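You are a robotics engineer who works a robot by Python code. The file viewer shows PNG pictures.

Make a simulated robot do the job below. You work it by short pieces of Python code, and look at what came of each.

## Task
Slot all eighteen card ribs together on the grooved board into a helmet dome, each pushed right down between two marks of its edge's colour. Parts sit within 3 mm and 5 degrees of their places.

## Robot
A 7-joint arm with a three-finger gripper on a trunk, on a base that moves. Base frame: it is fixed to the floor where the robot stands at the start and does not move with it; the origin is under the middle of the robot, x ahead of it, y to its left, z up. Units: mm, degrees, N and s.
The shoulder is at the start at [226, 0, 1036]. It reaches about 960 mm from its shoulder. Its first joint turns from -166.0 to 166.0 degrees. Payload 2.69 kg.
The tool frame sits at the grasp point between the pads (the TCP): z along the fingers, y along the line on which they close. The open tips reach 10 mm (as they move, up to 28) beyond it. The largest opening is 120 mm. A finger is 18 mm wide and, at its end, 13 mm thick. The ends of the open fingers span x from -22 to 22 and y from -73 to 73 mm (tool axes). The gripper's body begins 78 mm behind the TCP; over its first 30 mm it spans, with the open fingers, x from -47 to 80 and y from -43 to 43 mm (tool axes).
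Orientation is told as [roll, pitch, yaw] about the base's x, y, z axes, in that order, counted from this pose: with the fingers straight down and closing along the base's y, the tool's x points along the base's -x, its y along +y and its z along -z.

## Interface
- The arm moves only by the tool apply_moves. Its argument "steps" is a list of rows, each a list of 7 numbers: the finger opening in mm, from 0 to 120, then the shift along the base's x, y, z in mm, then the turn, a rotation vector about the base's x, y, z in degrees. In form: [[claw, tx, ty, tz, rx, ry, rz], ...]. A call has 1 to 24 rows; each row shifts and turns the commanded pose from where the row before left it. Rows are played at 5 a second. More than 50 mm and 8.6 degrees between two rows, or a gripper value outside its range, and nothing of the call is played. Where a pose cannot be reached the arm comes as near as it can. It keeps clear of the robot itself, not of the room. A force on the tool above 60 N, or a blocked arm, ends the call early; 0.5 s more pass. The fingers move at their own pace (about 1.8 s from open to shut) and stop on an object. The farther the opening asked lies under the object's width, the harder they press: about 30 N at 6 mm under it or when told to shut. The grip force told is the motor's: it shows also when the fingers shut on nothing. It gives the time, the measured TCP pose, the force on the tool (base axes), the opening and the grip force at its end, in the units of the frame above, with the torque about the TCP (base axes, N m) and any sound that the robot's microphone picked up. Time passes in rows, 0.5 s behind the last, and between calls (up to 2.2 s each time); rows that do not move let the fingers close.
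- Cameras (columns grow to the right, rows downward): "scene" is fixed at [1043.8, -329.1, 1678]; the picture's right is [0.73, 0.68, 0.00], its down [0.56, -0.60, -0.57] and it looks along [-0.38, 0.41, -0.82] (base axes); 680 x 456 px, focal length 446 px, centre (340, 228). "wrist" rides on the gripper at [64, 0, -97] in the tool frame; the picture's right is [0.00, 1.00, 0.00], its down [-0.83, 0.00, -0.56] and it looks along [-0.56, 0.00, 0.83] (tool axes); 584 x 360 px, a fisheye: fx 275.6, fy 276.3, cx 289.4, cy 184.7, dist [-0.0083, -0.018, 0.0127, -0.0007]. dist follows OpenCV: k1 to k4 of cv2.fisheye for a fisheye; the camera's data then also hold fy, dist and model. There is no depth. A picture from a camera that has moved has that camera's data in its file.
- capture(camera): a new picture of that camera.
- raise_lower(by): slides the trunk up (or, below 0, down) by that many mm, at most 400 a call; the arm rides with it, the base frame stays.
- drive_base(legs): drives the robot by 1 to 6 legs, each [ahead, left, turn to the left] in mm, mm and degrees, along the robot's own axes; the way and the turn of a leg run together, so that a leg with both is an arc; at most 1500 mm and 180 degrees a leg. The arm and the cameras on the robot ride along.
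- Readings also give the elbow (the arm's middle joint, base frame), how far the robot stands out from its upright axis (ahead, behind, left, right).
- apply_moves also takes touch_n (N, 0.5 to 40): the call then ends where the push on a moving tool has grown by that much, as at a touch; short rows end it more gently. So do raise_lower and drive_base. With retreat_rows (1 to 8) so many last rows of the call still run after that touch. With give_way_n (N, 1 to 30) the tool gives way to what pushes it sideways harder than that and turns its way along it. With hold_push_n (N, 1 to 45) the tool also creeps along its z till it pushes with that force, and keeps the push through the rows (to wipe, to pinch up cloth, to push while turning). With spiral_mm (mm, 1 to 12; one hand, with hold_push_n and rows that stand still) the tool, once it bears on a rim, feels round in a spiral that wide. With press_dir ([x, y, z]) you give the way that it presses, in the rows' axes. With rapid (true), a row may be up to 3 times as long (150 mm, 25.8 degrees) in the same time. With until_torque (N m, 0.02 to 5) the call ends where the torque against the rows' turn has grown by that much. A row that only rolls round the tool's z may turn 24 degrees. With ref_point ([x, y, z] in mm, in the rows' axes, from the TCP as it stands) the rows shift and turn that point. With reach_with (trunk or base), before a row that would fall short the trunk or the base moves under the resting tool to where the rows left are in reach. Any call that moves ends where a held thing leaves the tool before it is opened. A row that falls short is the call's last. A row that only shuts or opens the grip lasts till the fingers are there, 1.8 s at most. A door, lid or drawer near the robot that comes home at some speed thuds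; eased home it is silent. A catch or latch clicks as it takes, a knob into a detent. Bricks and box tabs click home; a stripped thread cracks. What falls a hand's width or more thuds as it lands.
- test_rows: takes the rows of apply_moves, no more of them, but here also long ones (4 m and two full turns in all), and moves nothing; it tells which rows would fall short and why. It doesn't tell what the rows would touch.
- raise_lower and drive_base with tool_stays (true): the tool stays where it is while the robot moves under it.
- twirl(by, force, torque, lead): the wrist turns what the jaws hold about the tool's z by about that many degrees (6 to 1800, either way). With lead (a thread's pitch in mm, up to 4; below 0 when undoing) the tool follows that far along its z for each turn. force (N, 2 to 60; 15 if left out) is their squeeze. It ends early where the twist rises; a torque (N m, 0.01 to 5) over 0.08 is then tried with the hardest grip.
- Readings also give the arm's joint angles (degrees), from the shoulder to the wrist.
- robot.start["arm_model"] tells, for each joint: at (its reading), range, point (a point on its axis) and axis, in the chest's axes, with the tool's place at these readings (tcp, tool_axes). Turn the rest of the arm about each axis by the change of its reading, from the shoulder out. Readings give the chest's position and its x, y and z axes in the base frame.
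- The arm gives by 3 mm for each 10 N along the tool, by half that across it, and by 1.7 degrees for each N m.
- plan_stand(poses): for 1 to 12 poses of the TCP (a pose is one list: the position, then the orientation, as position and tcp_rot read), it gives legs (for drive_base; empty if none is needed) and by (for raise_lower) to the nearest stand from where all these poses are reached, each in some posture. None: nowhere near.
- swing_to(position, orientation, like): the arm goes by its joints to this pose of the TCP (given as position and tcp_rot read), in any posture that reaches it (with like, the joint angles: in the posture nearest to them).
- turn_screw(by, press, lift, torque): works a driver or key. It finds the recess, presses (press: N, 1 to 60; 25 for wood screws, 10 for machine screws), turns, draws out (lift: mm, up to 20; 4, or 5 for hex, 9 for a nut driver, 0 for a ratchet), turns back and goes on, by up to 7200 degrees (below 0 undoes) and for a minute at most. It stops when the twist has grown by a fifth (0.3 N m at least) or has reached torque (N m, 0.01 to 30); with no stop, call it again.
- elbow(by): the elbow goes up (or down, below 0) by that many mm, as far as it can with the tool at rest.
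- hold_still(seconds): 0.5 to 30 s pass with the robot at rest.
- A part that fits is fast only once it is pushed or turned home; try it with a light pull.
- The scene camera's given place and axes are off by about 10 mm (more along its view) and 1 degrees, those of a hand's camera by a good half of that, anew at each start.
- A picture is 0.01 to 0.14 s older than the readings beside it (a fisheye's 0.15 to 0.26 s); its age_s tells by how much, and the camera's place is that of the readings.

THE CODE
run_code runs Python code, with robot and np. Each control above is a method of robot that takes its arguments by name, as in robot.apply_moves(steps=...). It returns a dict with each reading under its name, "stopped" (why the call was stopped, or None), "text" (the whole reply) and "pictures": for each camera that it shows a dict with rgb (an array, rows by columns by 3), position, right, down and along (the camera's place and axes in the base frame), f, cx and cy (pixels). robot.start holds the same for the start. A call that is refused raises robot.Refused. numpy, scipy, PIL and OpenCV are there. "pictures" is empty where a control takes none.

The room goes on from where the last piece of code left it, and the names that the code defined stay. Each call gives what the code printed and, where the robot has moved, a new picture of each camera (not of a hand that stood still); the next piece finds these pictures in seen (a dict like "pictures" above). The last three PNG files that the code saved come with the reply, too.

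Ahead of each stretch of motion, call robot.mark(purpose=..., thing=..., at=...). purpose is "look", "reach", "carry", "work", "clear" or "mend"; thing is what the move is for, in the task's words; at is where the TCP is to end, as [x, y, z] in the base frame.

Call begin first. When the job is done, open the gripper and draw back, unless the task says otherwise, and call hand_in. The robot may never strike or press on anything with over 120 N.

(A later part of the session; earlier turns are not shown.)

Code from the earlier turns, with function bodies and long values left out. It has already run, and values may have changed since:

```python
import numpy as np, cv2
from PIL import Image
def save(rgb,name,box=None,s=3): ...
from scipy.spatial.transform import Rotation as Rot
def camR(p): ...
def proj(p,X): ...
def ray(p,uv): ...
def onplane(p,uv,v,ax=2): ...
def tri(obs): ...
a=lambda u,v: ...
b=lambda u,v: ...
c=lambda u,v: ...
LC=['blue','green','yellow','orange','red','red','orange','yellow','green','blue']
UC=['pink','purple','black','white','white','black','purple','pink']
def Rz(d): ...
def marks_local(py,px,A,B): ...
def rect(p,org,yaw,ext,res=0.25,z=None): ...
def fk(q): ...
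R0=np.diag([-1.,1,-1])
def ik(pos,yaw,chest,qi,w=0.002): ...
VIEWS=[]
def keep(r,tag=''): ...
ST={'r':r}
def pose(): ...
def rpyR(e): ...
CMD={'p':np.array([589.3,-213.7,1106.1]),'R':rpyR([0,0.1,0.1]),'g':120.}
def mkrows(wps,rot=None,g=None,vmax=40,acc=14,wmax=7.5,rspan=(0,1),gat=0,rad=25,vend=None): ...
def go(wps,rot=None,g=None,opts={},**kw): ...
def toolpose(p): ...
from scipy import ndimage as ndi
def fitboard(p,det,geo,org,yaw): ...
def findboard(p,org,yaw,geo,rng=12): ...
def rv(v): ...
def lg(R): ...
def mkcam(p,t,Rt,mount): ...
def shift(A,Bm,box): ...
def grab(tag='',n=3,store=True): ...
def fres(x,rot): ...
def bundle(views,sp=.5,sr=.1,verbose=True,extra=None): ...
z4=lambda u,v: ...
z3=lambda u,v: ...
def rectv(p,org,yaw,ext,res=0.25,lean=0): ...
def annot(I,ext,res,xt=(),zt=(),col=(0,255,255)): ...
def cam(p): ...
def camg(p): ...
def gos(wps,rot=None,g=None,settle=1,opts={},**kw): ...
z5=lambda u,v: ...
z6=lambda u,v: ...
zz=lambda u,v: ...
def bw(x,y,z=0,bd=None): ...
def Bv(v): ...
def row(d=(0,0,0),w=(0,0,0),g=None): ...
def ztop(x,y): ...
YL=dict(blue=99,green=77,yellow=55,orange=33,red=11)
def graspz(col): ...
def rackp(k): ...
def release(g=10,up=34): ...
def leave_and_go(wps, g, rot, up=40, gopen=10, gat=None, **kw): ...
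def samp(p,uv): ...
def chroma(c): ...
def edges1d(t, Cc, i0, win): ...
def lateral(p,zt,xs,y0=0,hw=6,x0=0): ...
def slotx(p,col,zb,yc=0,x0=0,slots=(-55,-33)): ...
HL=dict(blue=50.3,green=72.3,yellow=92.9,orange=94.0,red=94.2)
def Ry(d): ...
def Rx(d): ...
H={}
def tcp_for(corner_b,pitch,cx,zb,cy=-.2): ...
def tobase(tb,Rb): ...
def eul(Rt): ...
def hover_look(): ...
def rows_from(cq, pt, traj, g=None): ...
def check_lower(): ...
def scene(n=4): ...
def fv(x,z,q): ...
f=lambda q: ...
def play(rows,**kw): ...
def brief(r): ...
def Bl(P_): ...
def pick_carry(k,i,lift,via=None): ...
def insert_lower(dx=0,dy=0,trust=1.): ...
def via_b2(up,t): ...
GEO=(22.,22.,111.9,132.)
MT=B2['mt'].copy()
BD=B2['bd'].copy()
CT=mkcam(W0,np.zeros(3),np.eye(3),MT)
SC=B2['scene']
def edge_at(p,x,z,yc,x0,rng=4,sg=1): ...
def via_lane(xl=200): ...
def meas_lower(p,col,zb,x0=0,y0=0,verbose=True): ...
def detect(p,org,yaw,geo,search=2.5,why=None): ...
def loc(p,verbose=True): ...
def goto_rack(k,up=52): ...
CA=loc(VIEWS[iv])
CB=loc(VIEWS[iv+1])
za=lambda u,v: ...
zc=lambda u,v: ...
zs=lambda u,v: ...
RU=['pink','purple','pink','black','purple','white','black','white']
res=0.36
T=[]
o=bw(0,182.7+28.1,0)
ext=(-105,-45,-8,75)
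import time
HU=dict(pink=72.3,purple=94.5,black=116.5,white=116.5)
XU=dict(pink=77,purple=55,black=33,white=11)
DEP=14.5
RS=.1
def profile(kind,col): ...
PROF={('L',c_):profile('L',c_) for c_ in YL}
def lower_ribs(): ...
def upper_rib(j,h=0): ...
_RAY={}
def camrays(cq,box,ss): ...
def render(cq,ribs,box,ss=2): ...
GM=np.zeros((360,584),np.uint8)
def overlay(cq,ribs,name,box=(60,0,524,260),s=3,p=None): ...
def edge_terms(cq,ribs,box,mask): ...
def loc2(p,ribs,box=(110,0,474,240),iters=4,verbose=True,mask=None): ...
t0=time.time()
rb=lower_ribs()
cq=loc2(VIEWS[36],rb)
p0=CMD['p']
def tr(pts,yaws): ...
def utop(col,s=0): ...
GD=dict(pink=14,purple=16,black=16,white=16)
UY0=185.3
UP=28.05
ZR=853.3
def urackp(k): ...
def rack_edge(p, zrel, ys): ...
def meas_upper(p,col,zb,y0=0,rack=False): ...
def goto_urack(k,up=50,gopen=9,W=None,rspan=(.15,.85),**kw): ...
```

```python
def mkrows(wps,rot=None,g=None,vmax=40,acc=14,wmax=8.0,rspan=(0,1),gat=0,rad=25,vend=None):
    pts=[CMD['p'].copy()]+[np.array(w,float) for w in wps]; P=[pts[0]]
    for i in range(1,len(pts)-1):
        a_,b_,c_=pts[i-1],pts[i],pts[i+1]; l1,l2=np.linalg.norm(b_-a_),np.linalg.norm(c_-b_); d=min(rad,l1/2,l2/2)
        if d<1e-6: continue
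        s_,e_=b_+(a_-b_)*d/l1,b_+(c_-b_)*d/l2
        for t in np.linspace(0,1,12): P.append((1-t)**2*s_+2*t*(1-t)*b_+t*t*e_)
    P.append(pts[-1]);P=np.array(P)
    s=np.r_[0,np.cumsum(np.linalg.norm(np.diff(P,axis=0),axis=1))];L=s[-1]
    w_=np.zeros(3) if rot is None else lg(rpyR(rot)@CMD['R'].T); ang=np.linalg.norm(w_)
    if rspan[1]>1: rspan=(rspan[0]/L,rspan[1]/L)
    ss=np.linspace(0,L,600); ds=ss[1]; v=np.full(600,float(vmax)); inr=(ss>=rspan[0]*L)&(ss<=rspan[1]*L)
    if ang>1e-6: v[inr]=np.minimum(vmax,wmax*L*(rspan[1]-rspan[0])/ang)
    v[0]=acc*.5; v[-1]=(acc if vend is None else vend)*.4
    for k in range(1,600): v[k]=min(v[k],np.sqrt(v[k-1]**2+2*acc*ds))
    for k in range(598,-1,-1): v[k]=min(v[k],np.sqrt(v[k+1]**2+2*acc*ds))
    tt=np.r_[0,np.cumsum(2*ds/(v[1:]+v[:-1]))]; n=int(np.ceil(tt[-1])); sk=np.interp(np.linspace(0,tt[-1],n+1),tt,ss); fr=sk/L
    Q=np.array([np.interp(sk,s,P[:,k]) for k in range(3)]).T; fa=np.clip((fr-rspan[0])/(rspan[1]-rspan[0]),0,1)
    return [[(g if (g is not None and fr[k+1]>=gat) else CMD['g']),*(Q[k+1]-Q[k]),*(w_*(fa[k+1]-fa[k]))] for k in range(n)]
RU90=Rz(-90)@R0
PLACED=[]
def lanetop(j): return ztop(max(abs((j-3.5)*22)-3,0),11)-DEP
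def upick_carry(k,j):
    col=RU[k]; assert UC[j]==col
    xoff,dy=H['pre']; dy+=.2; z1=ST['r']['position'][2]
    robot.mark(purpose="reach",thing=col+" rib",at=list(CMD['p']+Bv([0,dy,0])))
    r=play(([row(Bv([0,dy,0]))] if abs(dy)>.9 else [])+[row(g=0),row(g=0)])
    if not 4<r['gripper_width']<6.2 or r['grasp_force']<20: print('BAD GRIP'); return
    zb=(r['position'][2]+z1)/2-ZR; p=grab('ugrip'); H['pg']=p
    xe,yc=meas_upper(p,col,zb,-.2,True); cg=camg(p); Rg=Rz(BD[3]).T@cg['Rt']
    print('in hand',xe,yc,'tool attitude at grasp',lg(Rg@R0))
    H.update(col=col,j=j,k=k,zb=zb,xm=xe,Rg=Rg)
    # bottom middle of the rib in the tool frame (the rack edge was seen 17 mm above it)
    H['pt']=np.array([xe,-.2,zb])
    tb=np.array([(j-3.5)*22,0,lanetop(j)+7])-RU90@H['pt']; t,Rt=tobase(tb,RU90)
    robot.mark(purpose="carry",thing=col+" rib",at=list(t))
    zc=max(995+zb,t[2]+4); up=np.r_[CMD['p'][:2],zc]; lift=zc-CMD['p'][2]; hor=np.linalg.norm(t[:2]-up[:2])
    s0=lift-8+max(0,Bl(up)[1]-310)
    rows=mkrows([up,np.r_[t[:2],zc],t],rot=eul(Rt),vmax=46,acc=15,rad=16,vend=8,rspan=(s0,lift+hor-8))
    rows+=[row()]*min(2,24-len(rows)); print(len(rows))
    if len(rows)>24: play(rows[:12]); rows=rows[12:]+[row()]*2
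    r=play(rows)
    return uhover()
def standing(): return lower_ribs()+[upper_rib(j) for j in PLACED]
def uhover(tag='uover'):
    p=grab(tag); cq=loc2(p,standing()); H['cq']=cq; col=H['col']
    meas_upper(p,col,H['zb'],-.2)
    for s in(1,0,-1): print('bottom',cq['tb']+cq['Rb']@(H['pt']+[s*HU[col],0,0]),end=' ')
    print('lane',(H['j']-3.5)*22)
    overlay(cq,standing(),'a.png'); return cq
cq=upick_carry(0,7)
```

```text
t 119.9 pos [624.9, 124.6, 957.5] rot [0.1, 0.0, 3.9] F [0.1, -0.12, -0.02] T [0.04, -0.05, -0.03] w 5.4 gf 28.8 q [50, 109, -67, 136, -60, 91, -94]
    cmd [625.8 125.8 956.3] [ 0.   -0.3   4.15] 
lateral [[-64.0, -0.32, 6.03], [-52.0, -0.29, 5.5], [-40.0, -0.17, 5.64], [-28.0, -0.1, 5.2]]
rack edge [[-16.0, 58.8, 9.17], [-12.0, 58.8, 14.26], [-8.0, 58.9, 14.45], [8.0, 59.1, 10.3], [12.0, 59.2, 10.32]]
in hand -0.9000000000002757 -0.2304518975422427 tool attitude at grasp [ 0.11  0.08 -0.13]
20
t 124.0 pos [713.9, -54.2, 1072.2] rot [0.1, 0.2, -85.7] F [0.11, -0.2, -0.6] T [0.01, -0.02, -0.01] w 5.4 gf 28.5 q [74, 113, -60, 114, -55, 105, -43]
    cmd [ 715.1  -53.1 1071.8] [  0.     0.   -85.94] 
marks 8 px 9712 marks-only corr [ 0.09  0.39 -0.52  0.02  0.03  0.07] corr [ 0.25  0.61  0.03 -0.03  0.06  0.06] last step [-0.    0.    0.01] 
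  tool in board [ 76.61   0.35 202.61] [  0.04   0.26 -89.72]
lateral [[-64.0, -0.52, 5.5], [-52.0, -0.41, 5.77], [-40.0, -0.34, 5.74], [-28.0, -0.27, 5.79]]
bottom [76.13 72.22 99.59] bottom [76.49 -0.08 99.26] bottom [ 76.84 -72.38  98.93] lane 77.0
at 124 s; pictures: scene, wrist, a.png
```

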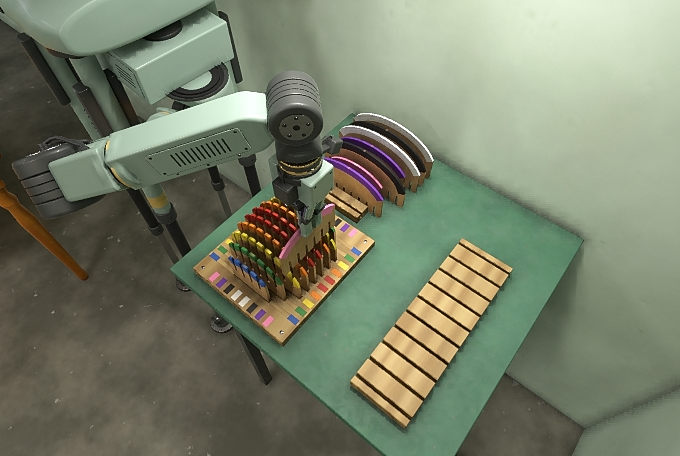

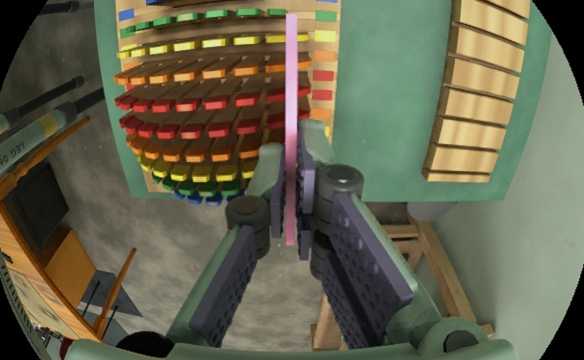

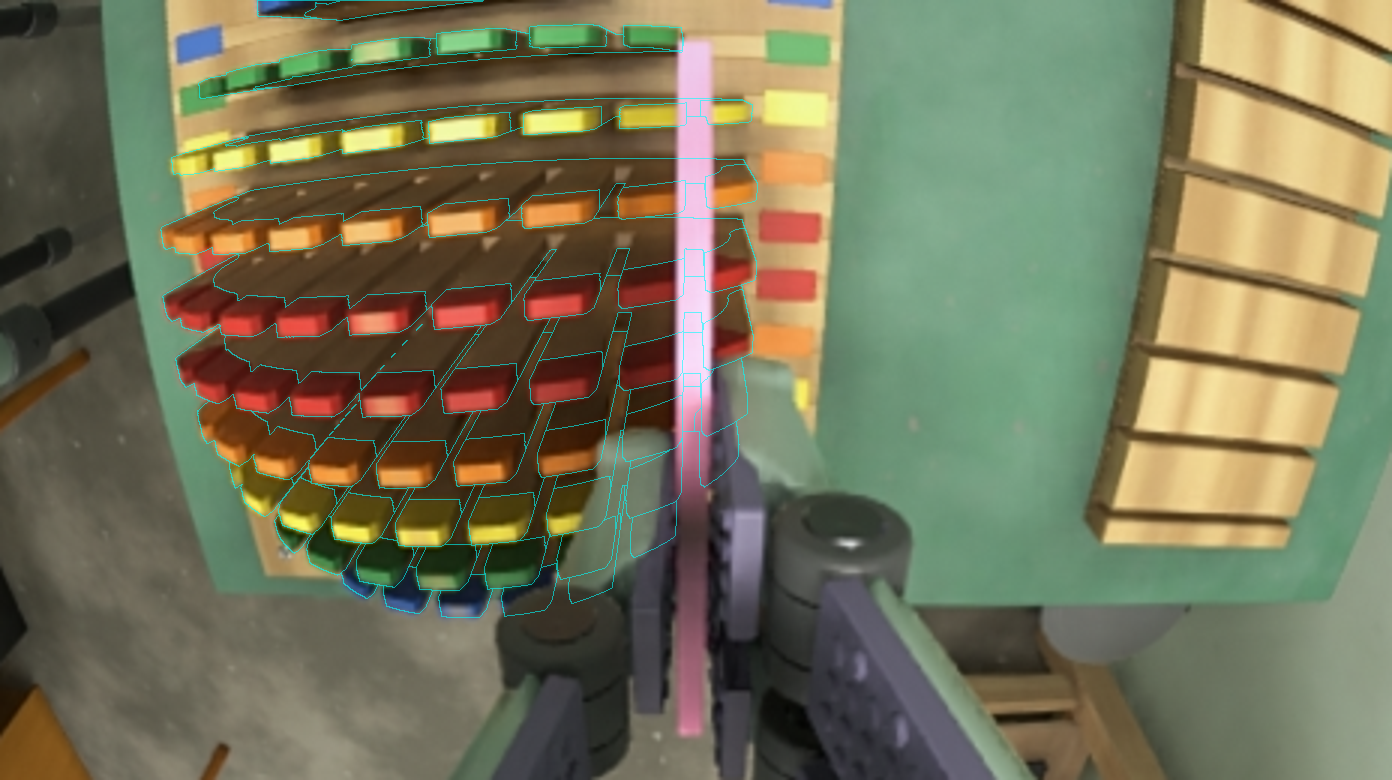

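```python
REM=dict(pink=24,purple=21,black=19.5,white=19)
def udown(hend=None,touch=6,dx=0,dy=0,k=.8):
    col=H['col']; cq=H['cq']; pt=H['pt']; c0=cq['tb']+cq['Rb']@pt; xl=(H['j']-3.5)*22; hend=REM[col] if hend is None else hend
    Rt=Rz(-90)@H['Rg']; e=lg(H['Rg']@R0); Rt=Rz(-90)@rv(np.array([0,e[1],0]))@R0
    Rt=rv(k*lg(Rt@cq['Rb'].T))@cq['Rb']
    x=c0[0]+k*(xl-c0[0])+dx; y=c0[1]*(1-k)+dy
    hs=np.linspace(c0[2]-4,hend,max(2,int(np.ceil((c0[2]-4-hend)/8))+1))
    robot.mark(purpose="work",thing=col+" rib",at=list(bw(xl,0,hend+H['zb'])))
    r=play(rows_from(cq,pt,[((x,y,h),Rt) for h in hs])+[row()],touch_n=touch)
    return uhover('uin')
cq=udown()
```

```text
t 127.6 pos [714.8, -52.7, 997.5] rot [0.1, 0.4, -86.2] F [0.2, 0.2, -0.5] T [0.01, -0.02, 0.01] w 5.4 gf 28.6 q [75, 108, -67, 122, -62, 99, -41]
    cmd [715.5 -52.8 996.5] [ -0.03  -0.14 -86.16] 
marks 6 px 9004 marks-only corr [-0.28 -0.05 -0.11 -0.03 -0.05  0.03] corr [ 0.01  0.13  0.64 -0.08  0.08  0.02] last step [-0.    0.01  0.06] 
  tool in board [ 77.24   0.79 128.01] [  0.02   0.33 -90.2 ]
lateral [[-64.0, -0.58, 5.52], [-52.0, -0.5, 5.77], [-40.0, -0.36, 5.99], [-28.0, -0.24, 5.89]]
bottom [77.31 72.78 25.07] bottom [77.07  0.48 24.66] bottom [ 76.82 -71.82  24.24] lane 77.0
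at 128 s; pictures: scene, wrist, a.png
```

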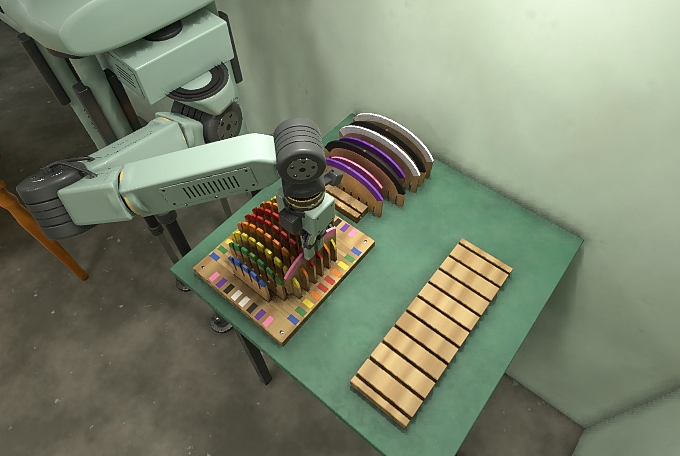

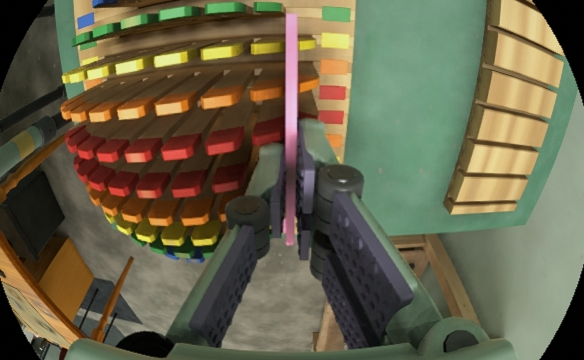

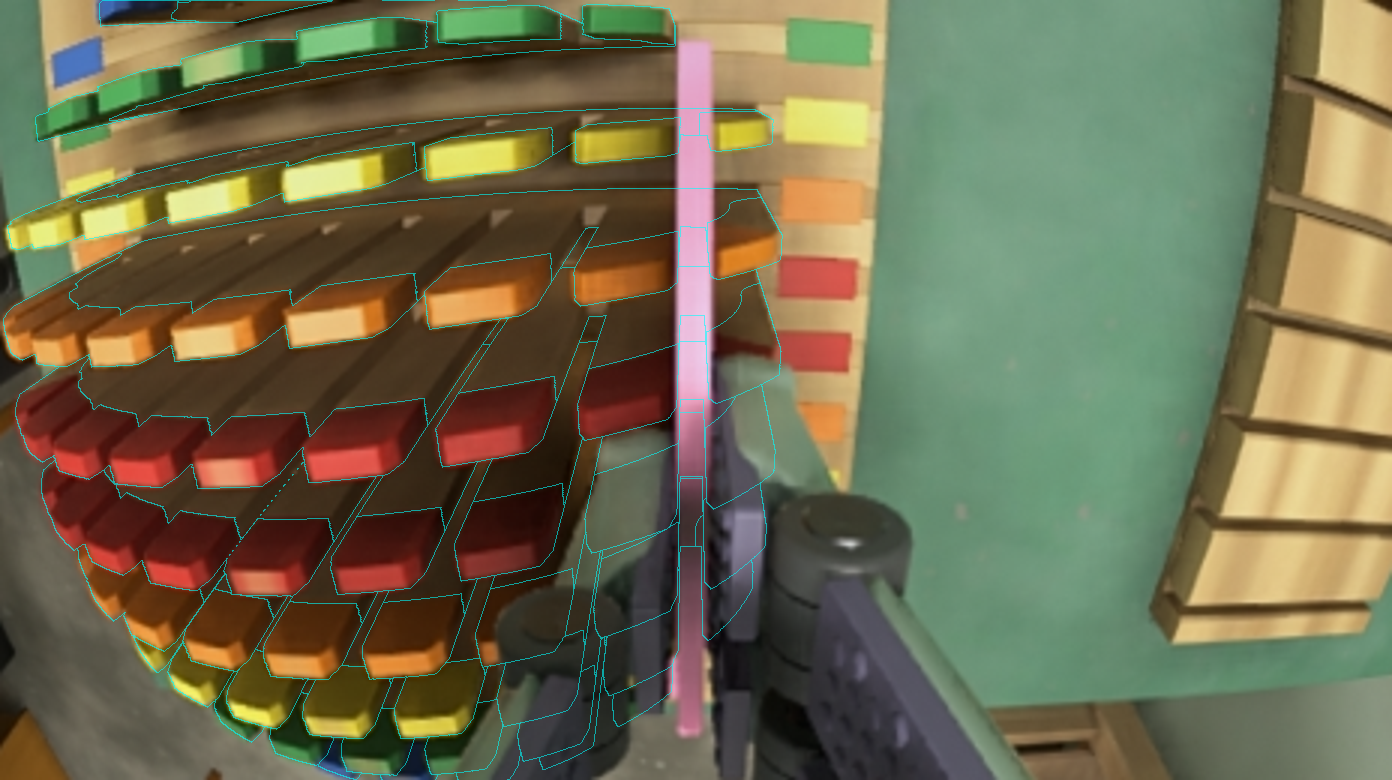

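```python
robot.mark(purpose="clear",thing="pink rib",at=list(CMD['p']))
r=play([row(g=9.5),row(g=9.5),row(g=9.5)])
p=grab('urel'); cq=loc2(p,standing()); H['cq']=cq
overlay(cq,standing()+[upper_rib(7)],'a.png')
sq=scene(); save(sq['rgb'],'b.png',(250,190,370,320),8)
```

```text
t 128.3 pos [715.2, -52.7, 997.7] rot [0.2, 0.4, -86.2] F [0.44, 0.13, 0.48] T [0.02, 0.0, 0.0] w 9.2 gf 0.1 q [75, 108, -67, 122, -62, 99, -41]
    cmd [715.5 -52.8 996.5] [ -0.03  -0.14 -86.16] 
marks 7 px 9007 marks-only corr [-0.28  0.22 -0.42 -0.11 -0.08  0.05] corr [ 0.04  0.21  0.17 -0.06  0.05  0.04] last step [0.   0.   0.02] 
  tool in board [ 77.65   0.85 127.68] [  0.11   0.35 -90.18]
at 128 s; pictures: scene, wrist, a.png, b.png
```

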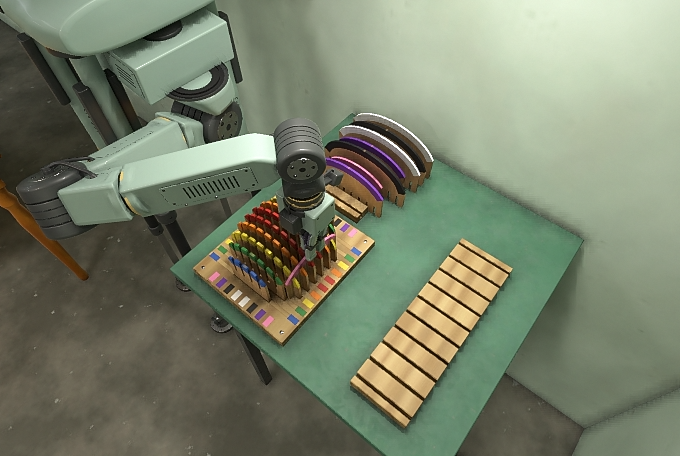

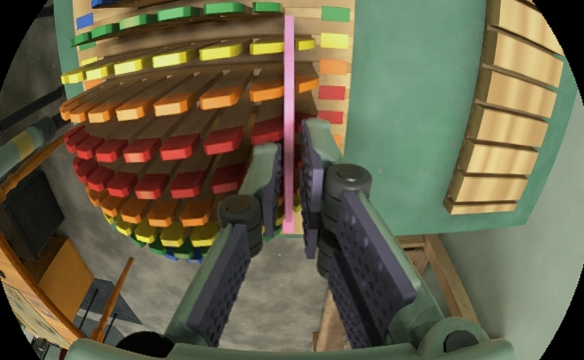

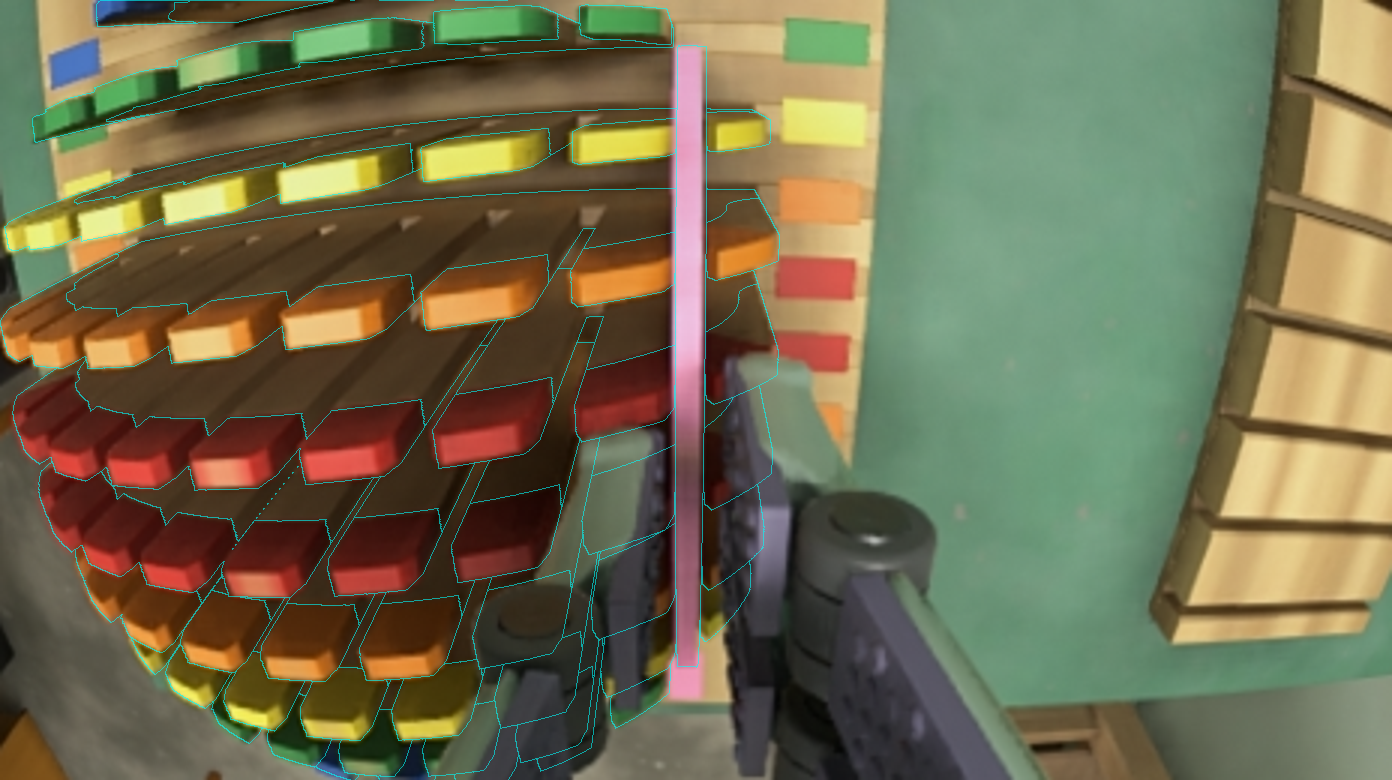

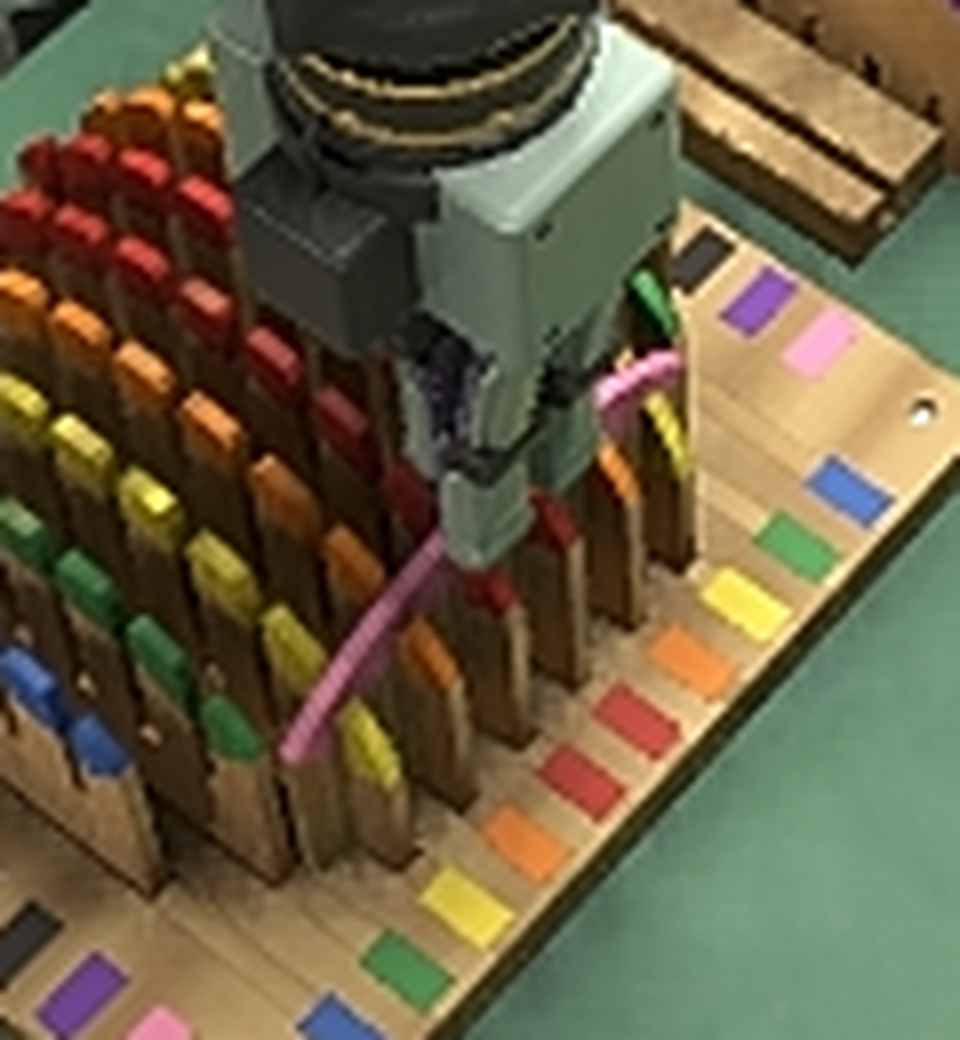

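```python
SH=dict(pink=15.5,purple=14,black=6.5,white=6.5); WG=dict(pink=2.5,purple=2.2,black=0,white=0)
def upress():
    col=H['col']; j=H['j']; cq=H['cq']; sg=np.sign(j-3.5); xl=(j-3.5)*22
    zt=utop(col)+27-WG[col]; dz=zt-cq['tb'][2]; dx=xl+sg*SH[col]-cq['tb'][0]
    robot.mark(purpose="work",thing=col+" rib",at=list(bw(xl+sg*SH[col],0,zt)))
    d1=min(0,dz+5)
    rows=[row(Bv([dx*.6,0,d1*.3])),row(Bv([dx*.4,0,d1*.7])),row((0,0,dz-d1)),row((0,0,-3)),row((0,0,-3))]
    r=play(rows,touch_n=5)
    p=grab('upress'); cq=loc2(p,standing()); H['cq']=cq
    print('tool height',cq['tb'][2].round(2),'expected when home',round(zt,2)); overlay(cq,standing()+[upper_rib(j)],'b.png')
    return cq['tb'][2]-zt
e=upress()
```

```text
t 130.0 pos [729.5, -53.3, 988.1] rot [0.1, 0.4, -86.2] F [0.4, 0.8, 0.6] T [0.0, 0.05, 0.01] w 10.4 gf 0.1 q [73, 108, -69, 120, -64, 98, -42]
    cmd [730.  -51.7 988.7] [ -0.03  -0.14 -86.16] stopped in row 4: the force on the tool changed by as much as was asked; the commanded pose now lies on the row's line, as far along as the tool got
marks 5 px 8321 marks-only corr [-1.05  0.94 -0.35  0.   -0.02  0.04] corr [-0.81  1.11  0.32 -0.04  0.07  0.04] last step [-0.    0.01  0.03] 
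  tool in board [ 91.51   0.76 119.27] [  0.09   0.33 -90.17]
tool height 119.27 expected when home 114.51
at 130 s; pictures: scene, wrist, b.png
```

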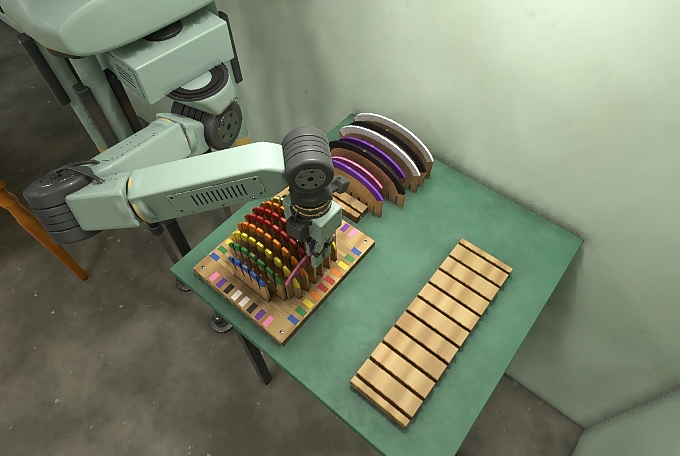

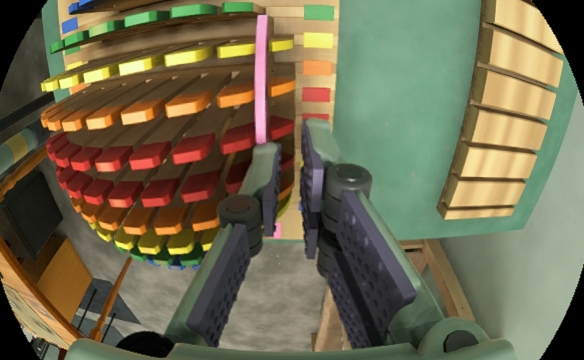

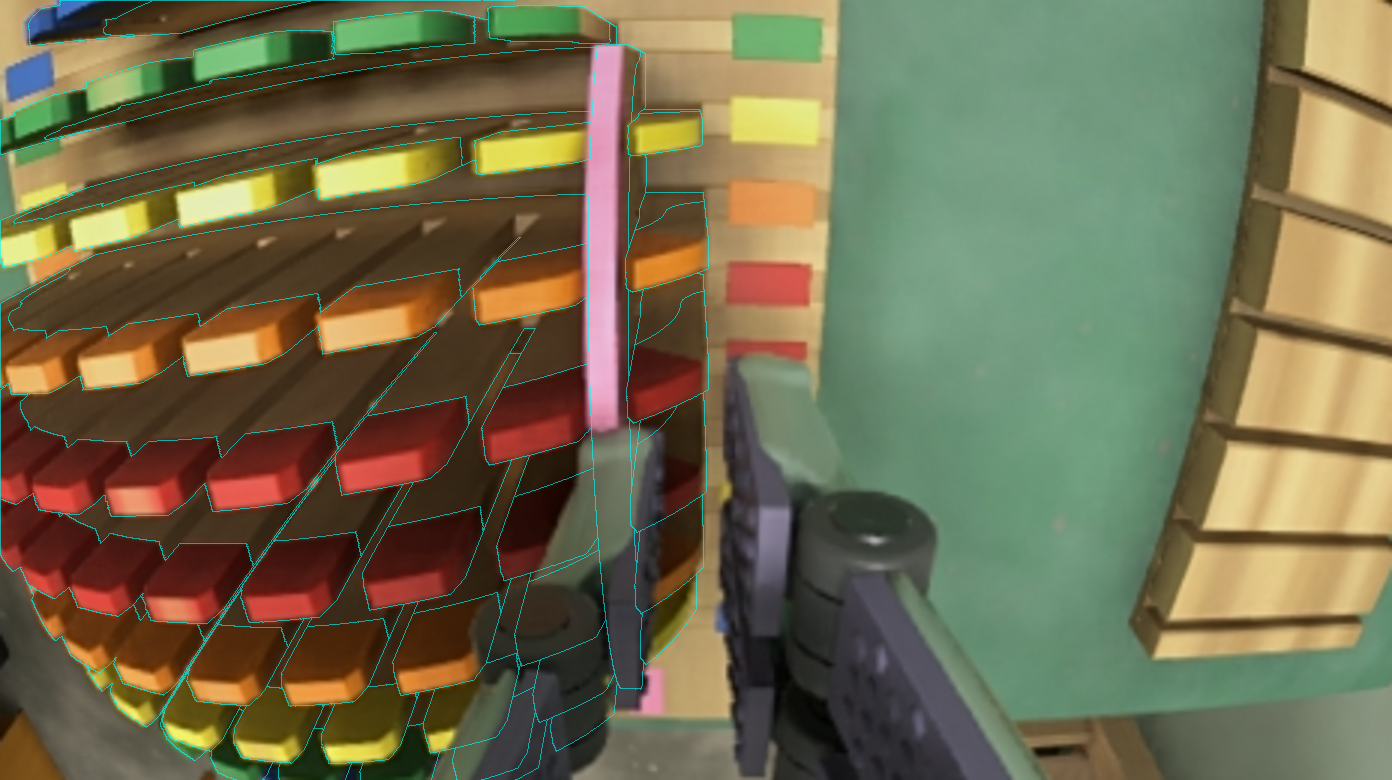

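```python
GM2=np.zeros((360,584),np.uint8); cv2.fillPoly(GM2,[np.array([(301,114),(336,116),(346,158),(374,166),(378,200),(406,228),(456,330),(456,360),(299,360),(297,200)]),np.array([(134,360),(214,226),(215,194),(236,188),(250,140),(282,138),(282,240),(270,360)])],1)
def fitrib(views,ribs,n,iters=5,verbose=True):
    # views: (camera, box, mask); fits shift along, across, up and pitch of rib n
    rb0=ribs[n]; x=np.zeros(4); sg=np.array([.6,.6,6,2.])
    def posed(x): return dict(rb0,o=rb0['o']+rb0['R']@x[:3],R=rb0['R']@Ry(x[3]))
    for it in range(iters):
        rs_=list(ribs); rs_[n]=rb=posed(x); As=[np.diag(1/sg)]; bs=[-x/sg]
        for cq,box,mask in views:
            uv,Xw,gu,gv,rs,own=edge_terms(cq,rs_,box,mask); k=own==n
            if k.sum()<10: continue
            uv,Xw,gu,gv,rs=uv[k],Xw[k],gu[k],gv[k],rs[k]; Xl=((Xw-BD[:3])@Rz(BD[3])-rb['o'])@rb['R']
            def pj(y): q=posed(y); return proj(cq,(Xl@q['R'].T+q['o'])@Rz(BD[3]).T+BD[:3])
            J=np.stack([(pj(x+np.eye(4)[m]*.01)-uv)/.01 for m in range(4)],2)
            A=-(gu[:,:,None]*J[:,None,0,:]+gv[:,:,None]*J[:,None,1,:]); gm=np.sqrt((gu**2+gv**2).sum(1)); w=1/(gm+12)/np.sqrt(1+(np.linalg.norm(rs,axis=1)/(gm+12))**2)*.6
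            As.append((A*w[:,None,None]).reshape(-1,4)); bs.append((rs*w[:,None]).ravel()*1.2)
        A=np.vstack(As); x=x+np.linalg.lstsq(A,np.concatenate(bs),rcond=None)[0]
    sd=np.sqrt(np.diag(np.linalg.inv(A.T@A)))
    if verbose: print(rb0['kind'],rb0['col'],rb0['o'][:2],'along,across,up,pitch',x,'sd',sd)
    return x
crel=loc2(VIEWS[-2],standing(),verbose=False); cpr=H['cq']; sq=scene()
ribs=standing()+[upper_rib(7)]
fitrib([(crel,(240,0,340,260),GM2)],ribs,10); fitrib([(crel,(240,0,340,260),GM2),(cpr,(220,0,340,260),GM2)],ribs,10)
overlay(sq,ribs,'a.png',(220,190,360,320),7)
```

```text
U pink [77.  0.] along,across,up,pitch [ 0.02  0.49 -0.1  -0.27] sd [0.47 0.04 0.67 0.4 ]
U pink [77.  0.] along,across,up,pitch [ 0.24  0.52  0.52 -0.32] sd [0.37 0.03 0.4  0.34]
at 130 s; pictures: a.png
```

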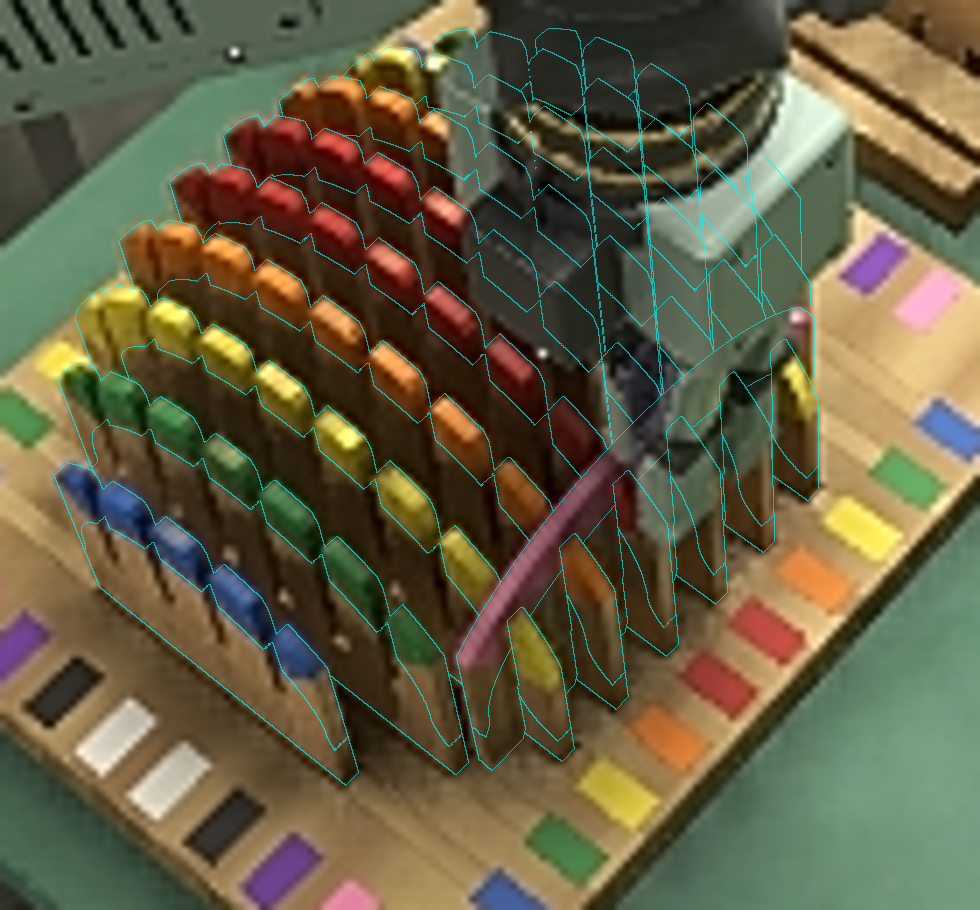

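```python
PLACED.append(7)
GD=dict(pink=11,purple=13,black=14,white=14); REM=dict(pink=24.5,purple=21.5,black=19.5,white=17.5)
SH=dict(pink=16.5,purple=16,black=15,white=11); WG=dict(pink=-1.5,purple=-1.5,black=-1.5,white=-1.5)
def goto_urack(k):
    col=RU[k]; t=urackp(k)+[.6,.4,0]; p0=CMD['p'].copy()
    robot.mark(purpose="reach",thing=col+" rib",at=list(t))
    zc=max(p0[2]+18,t[2]+45,1034); up=zc-p0[2]; hor=np.linalg.norm(t[:2]-p0[:2])
    rows=mkrows([np.r_[p0[:2],zc],np.r_[t[:2],zc],t],[0,-0.3,4.15],15,gat=.25,rad=14,vmax=44,acc=13,vend=6,rspan=(max(up-8,8),up+hor+2))
    r=play(rows+[row(g=15)])
    p=grab('at_urack'); zb=r['position'][2]-ZR
    H['pre']=meas_upper(p,col,zb,0,True); print(H['pre'])
    save(p['rgb'],'a.png',(190,0,390,300),3)
goto_urack(1)
```

```text
t 133.7 pos [624.7, 152.8, 971.3] rot [-0.2, 0.0, 3.9] F [0.7, -0.7, -1.2] T [-0.01, 0.0, 0.0] w 15.0 gf 0.1 q [40, 102, -64, 133, -63, 100, -86]
    cmd [623.6 153.7 971.3] [ 0.   -0.3   4.15] 
lateral [[-64.0, 0.71, 5.57], [-52.0, 0.54, 5.63], [-40.0, 0.39, 5.55], [-28.0, 0.39, 4.64]]
rack edge [[-16.0, 59.45, 16.78], [-12.0, 59.45, 15.51], [-8.0, 59.45, 13.87], [8.0, 60.3, 9.24], [12.0, 60.25, 9.72]]
(np.float64(-0.35000000000030695), np.float64(0.4668913781553562))
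at 134 s; pictures: scene, wrist, a.png
```

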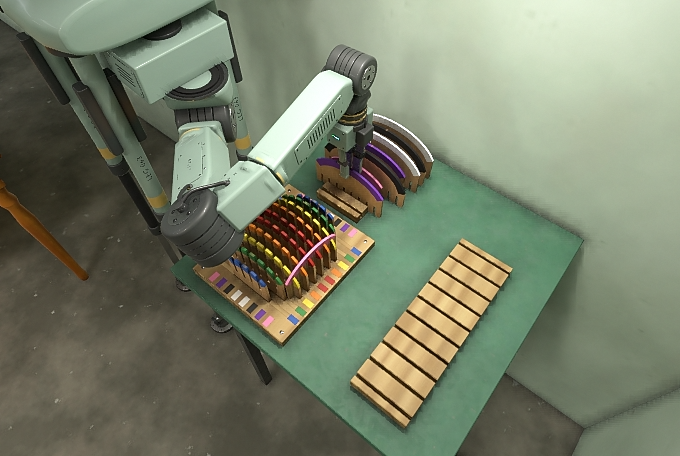

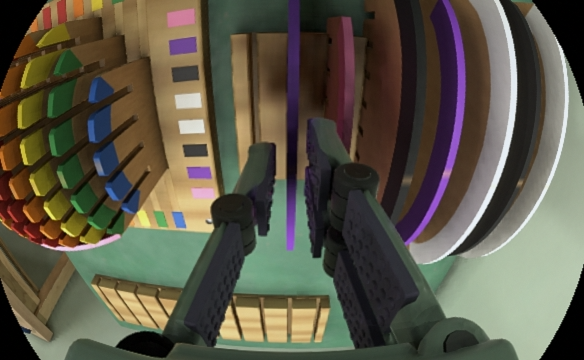

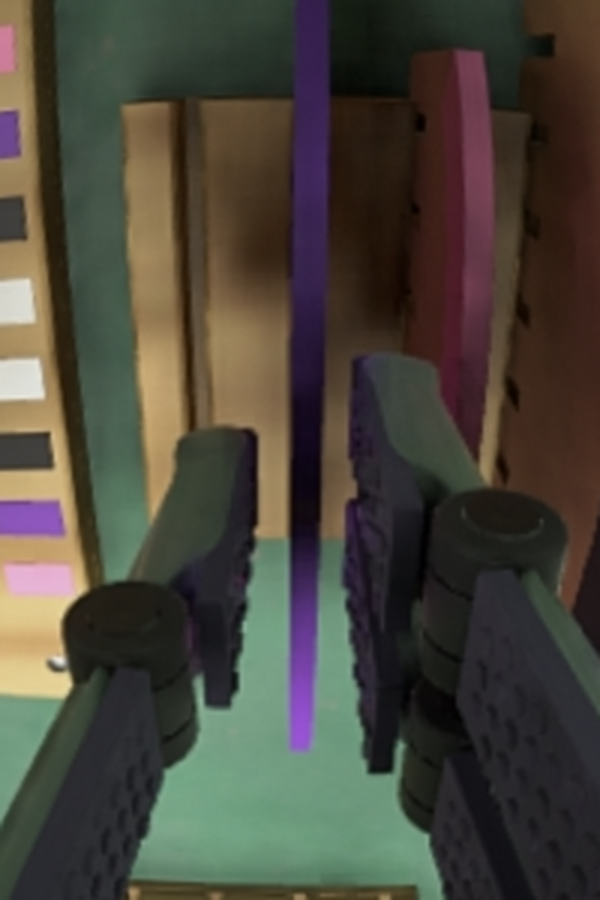

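```python
print(ST['r']['elbow'])
cq=upick_carry(1,6); print(ST['r']['elbow'])
```

```text
[646.6, -200.1, 1122.7]
t 134.6 pos [624.7, 153.0, 971.2] rot [-0.1, 0.0, 3.9] F [0.01, 0.02, -0.04] T [0.03, 0.0, -0.03] w 5.3 gf 29.1 q [40, 102, -64, 133, -63, 100, -86]
    cmd [623.6 153.7 971.3] [ 0.   -0.3   4.15] 
lateral [[-64.0, 0.01, 5.92], [-52.0, -0.11, 5.83], [-40.0, -0.13, 5.84], [-28.0, -0.04, 4.96]]
rack edge [[-16.0, 59.4, 16.89], [-12.0, 59.45, 15.55], [-8.0, 59.4, 13.77], [8.0, 60.4, 10.06], [12.0, 60.4, 10.53]]
in hand -0.35000000000030695 -0.0759325498167196 tool attitude at grasp [-0.13 -0.02 -0.15]
19
t 138.5 pos [691.0, -57.2, 1099.7] rot [0.0, 0.3, -85.8] F [0.25, 0.16, -0.44] T [0.01, 0.0, 0.0] w 5.3 gf 28.6 q [76, 115, -56, 113, -51, 108, -43]
    cmd [ 693.2  -55.2 1099.5] [  0.     0.   -85.94] 
marks 8 px 8457 marks-only corr [-0.65  0.12 -0.47 -0.01  0.02 -0.11] corr [-0.36  0.36 -0.15 -0.06  0.06 -0.09] last step [ 0.01  0.   -0.01] 
  tool in board [ 54.04  -0.85 229.91] [ -0.12   0.21 -89.95]
lateral [[-64.0, -0.37, 5.67], [-52.0, -0.35, 5.88], [-40.0, -0.24, 6.01], [-28.0, -0.21, 5.99]]
bottom [ 53.52  93.72 112.3 ] bottom [ 53.6   -0.78 111.96] bottom [ 53.67 -95.28 111.62] lane 55.0
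[458.8, -301.1, 1205.2]
at 139 s; pictures: scene, wrist, a.png
```

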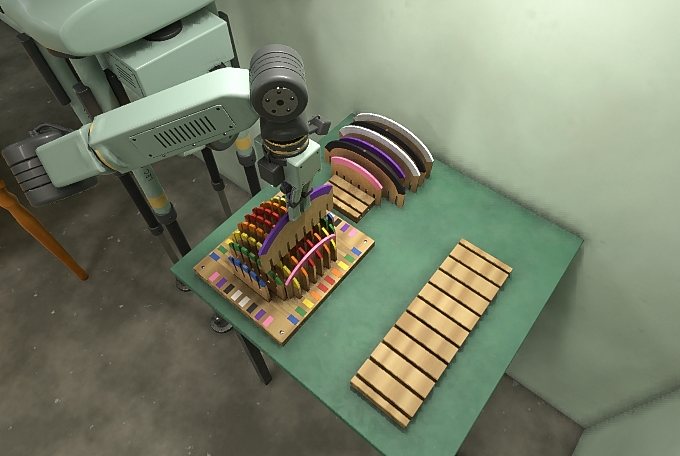

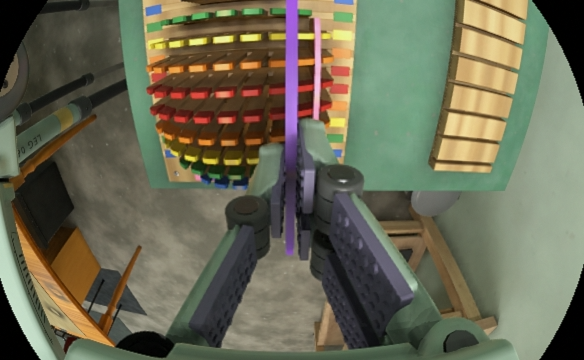

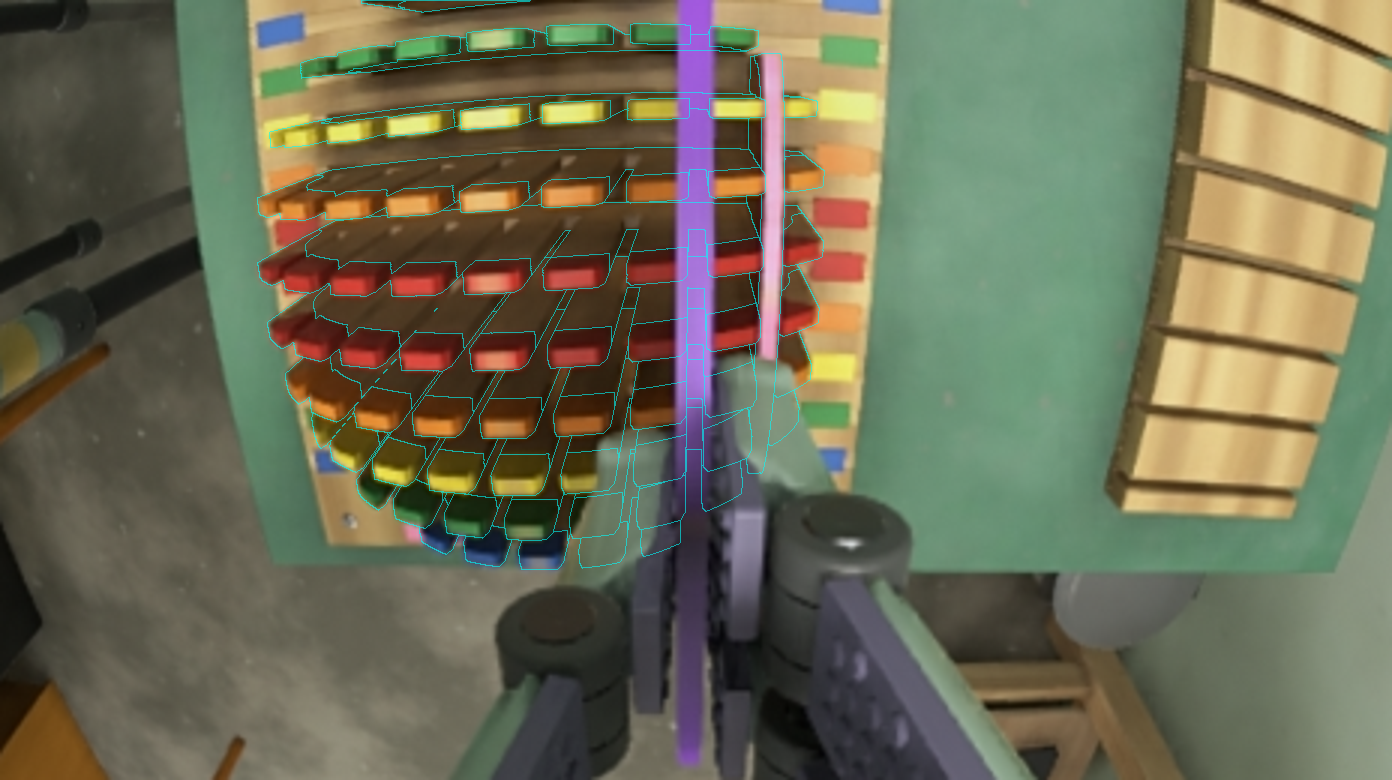

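```python
def farend():
    I=np.hstack([np.array(Image.fromarray(q['rgb']).crop((272,205,308,275)).resize((360,700),Image.BICUBIC).point(lambda v:min(255,int(255*(v/255)**.7)))) for q in(H['pg'],VIEWS[-1])]); Image.fromarray(I).save('c.png')
farend(); print(proj(H['cq'],[bw(55,-121,0),bw(55,-143,0)]))
sq=scene(); cq=H['cq']
held=dict(kind='U',col=H['col'],o=cq['tb']+cq['Rb']@H['pt'],R=cq['Rb']@R0)
overlay(sq,[held],'b.png',(235,160,355,290),7)
```

```text
[[290.08 166.76]
 [289.89 180.42]]
at 139 s; pictures: c.png, b.png
```

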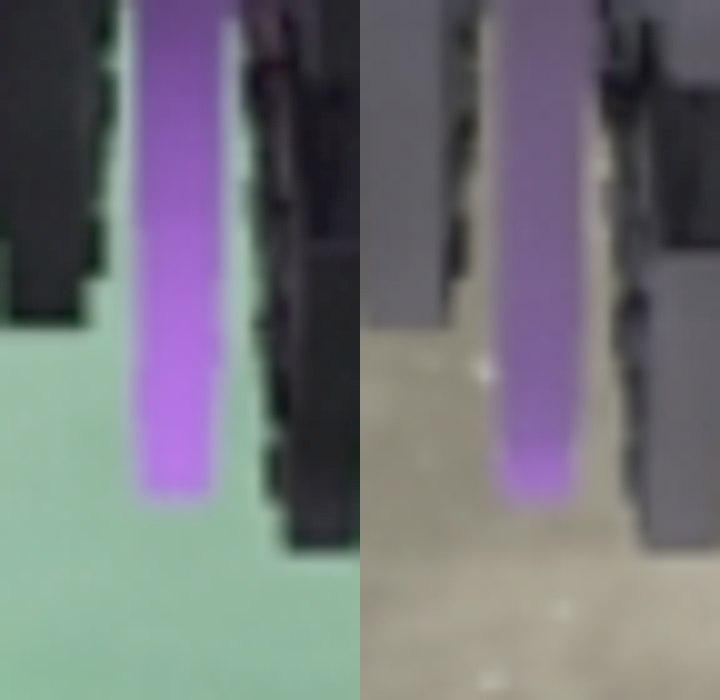

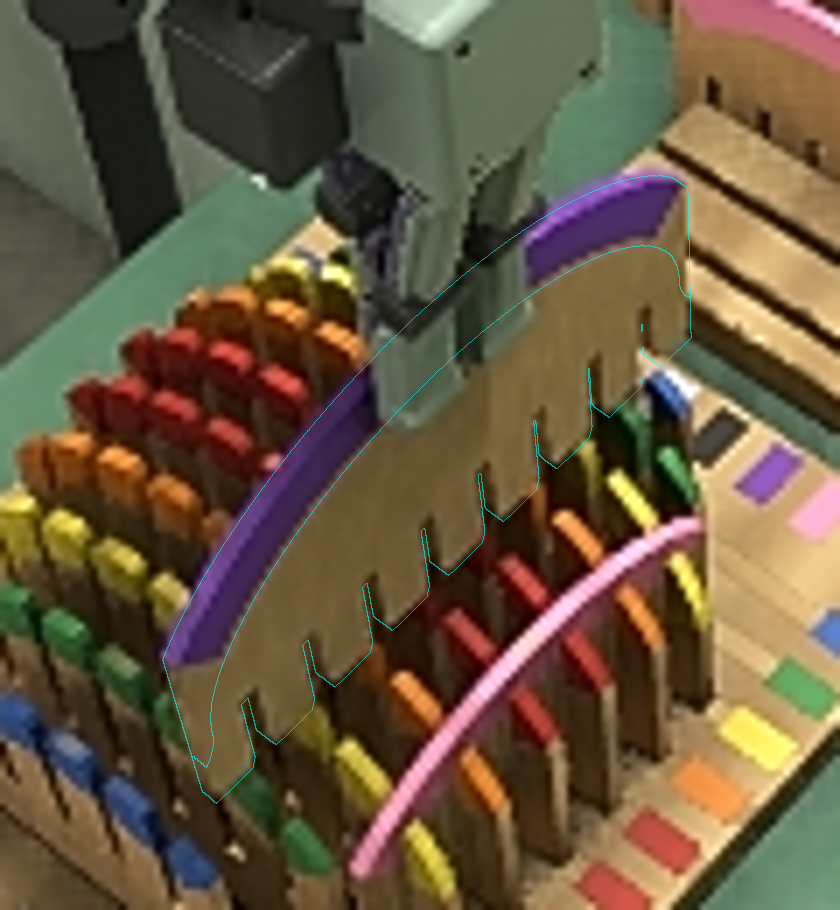

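```python
cq=udown()
```

```text
t 142.9 pos [693.2, -56.6, 1008.2] rot [0.0, 0.3, -85.8] F [0.1, -0.9, 0.9] T [0.02, -0.04, 0.03] w 5.3 gf 27.9 q [78, 109, -64, 124, -59, 99, -41]
    cmd [ 694.   -54.2 1009. ] [  0.1   -0.18 -85.97] 
marks 5 px 11379 marks-only corr [-1.53  0.59 -0.04  0.01  0.01 -0.09] corr [-1.23  1.32  0.74 -0.2   0.1  -0.09] last step [0.03 0.07 0.06] 
  tool in board [ 54.98  -0.15 139.4 ] [ -0.09   0.12 -89.96]
lateral [[-64.0, -0.38, 5.97], [-52.0, -0.27, 6.22], [-40.0, -0.28, 6.16], [-28.0, -0.14, 6.62]]
bottom [54.52 94.25 21.64] bottom [54.59 -0.25 21.45] bottom [ 54.66 -94.75  21.25] lane 55.0
at 143 s; pictures: scene, wrist, a.png
```

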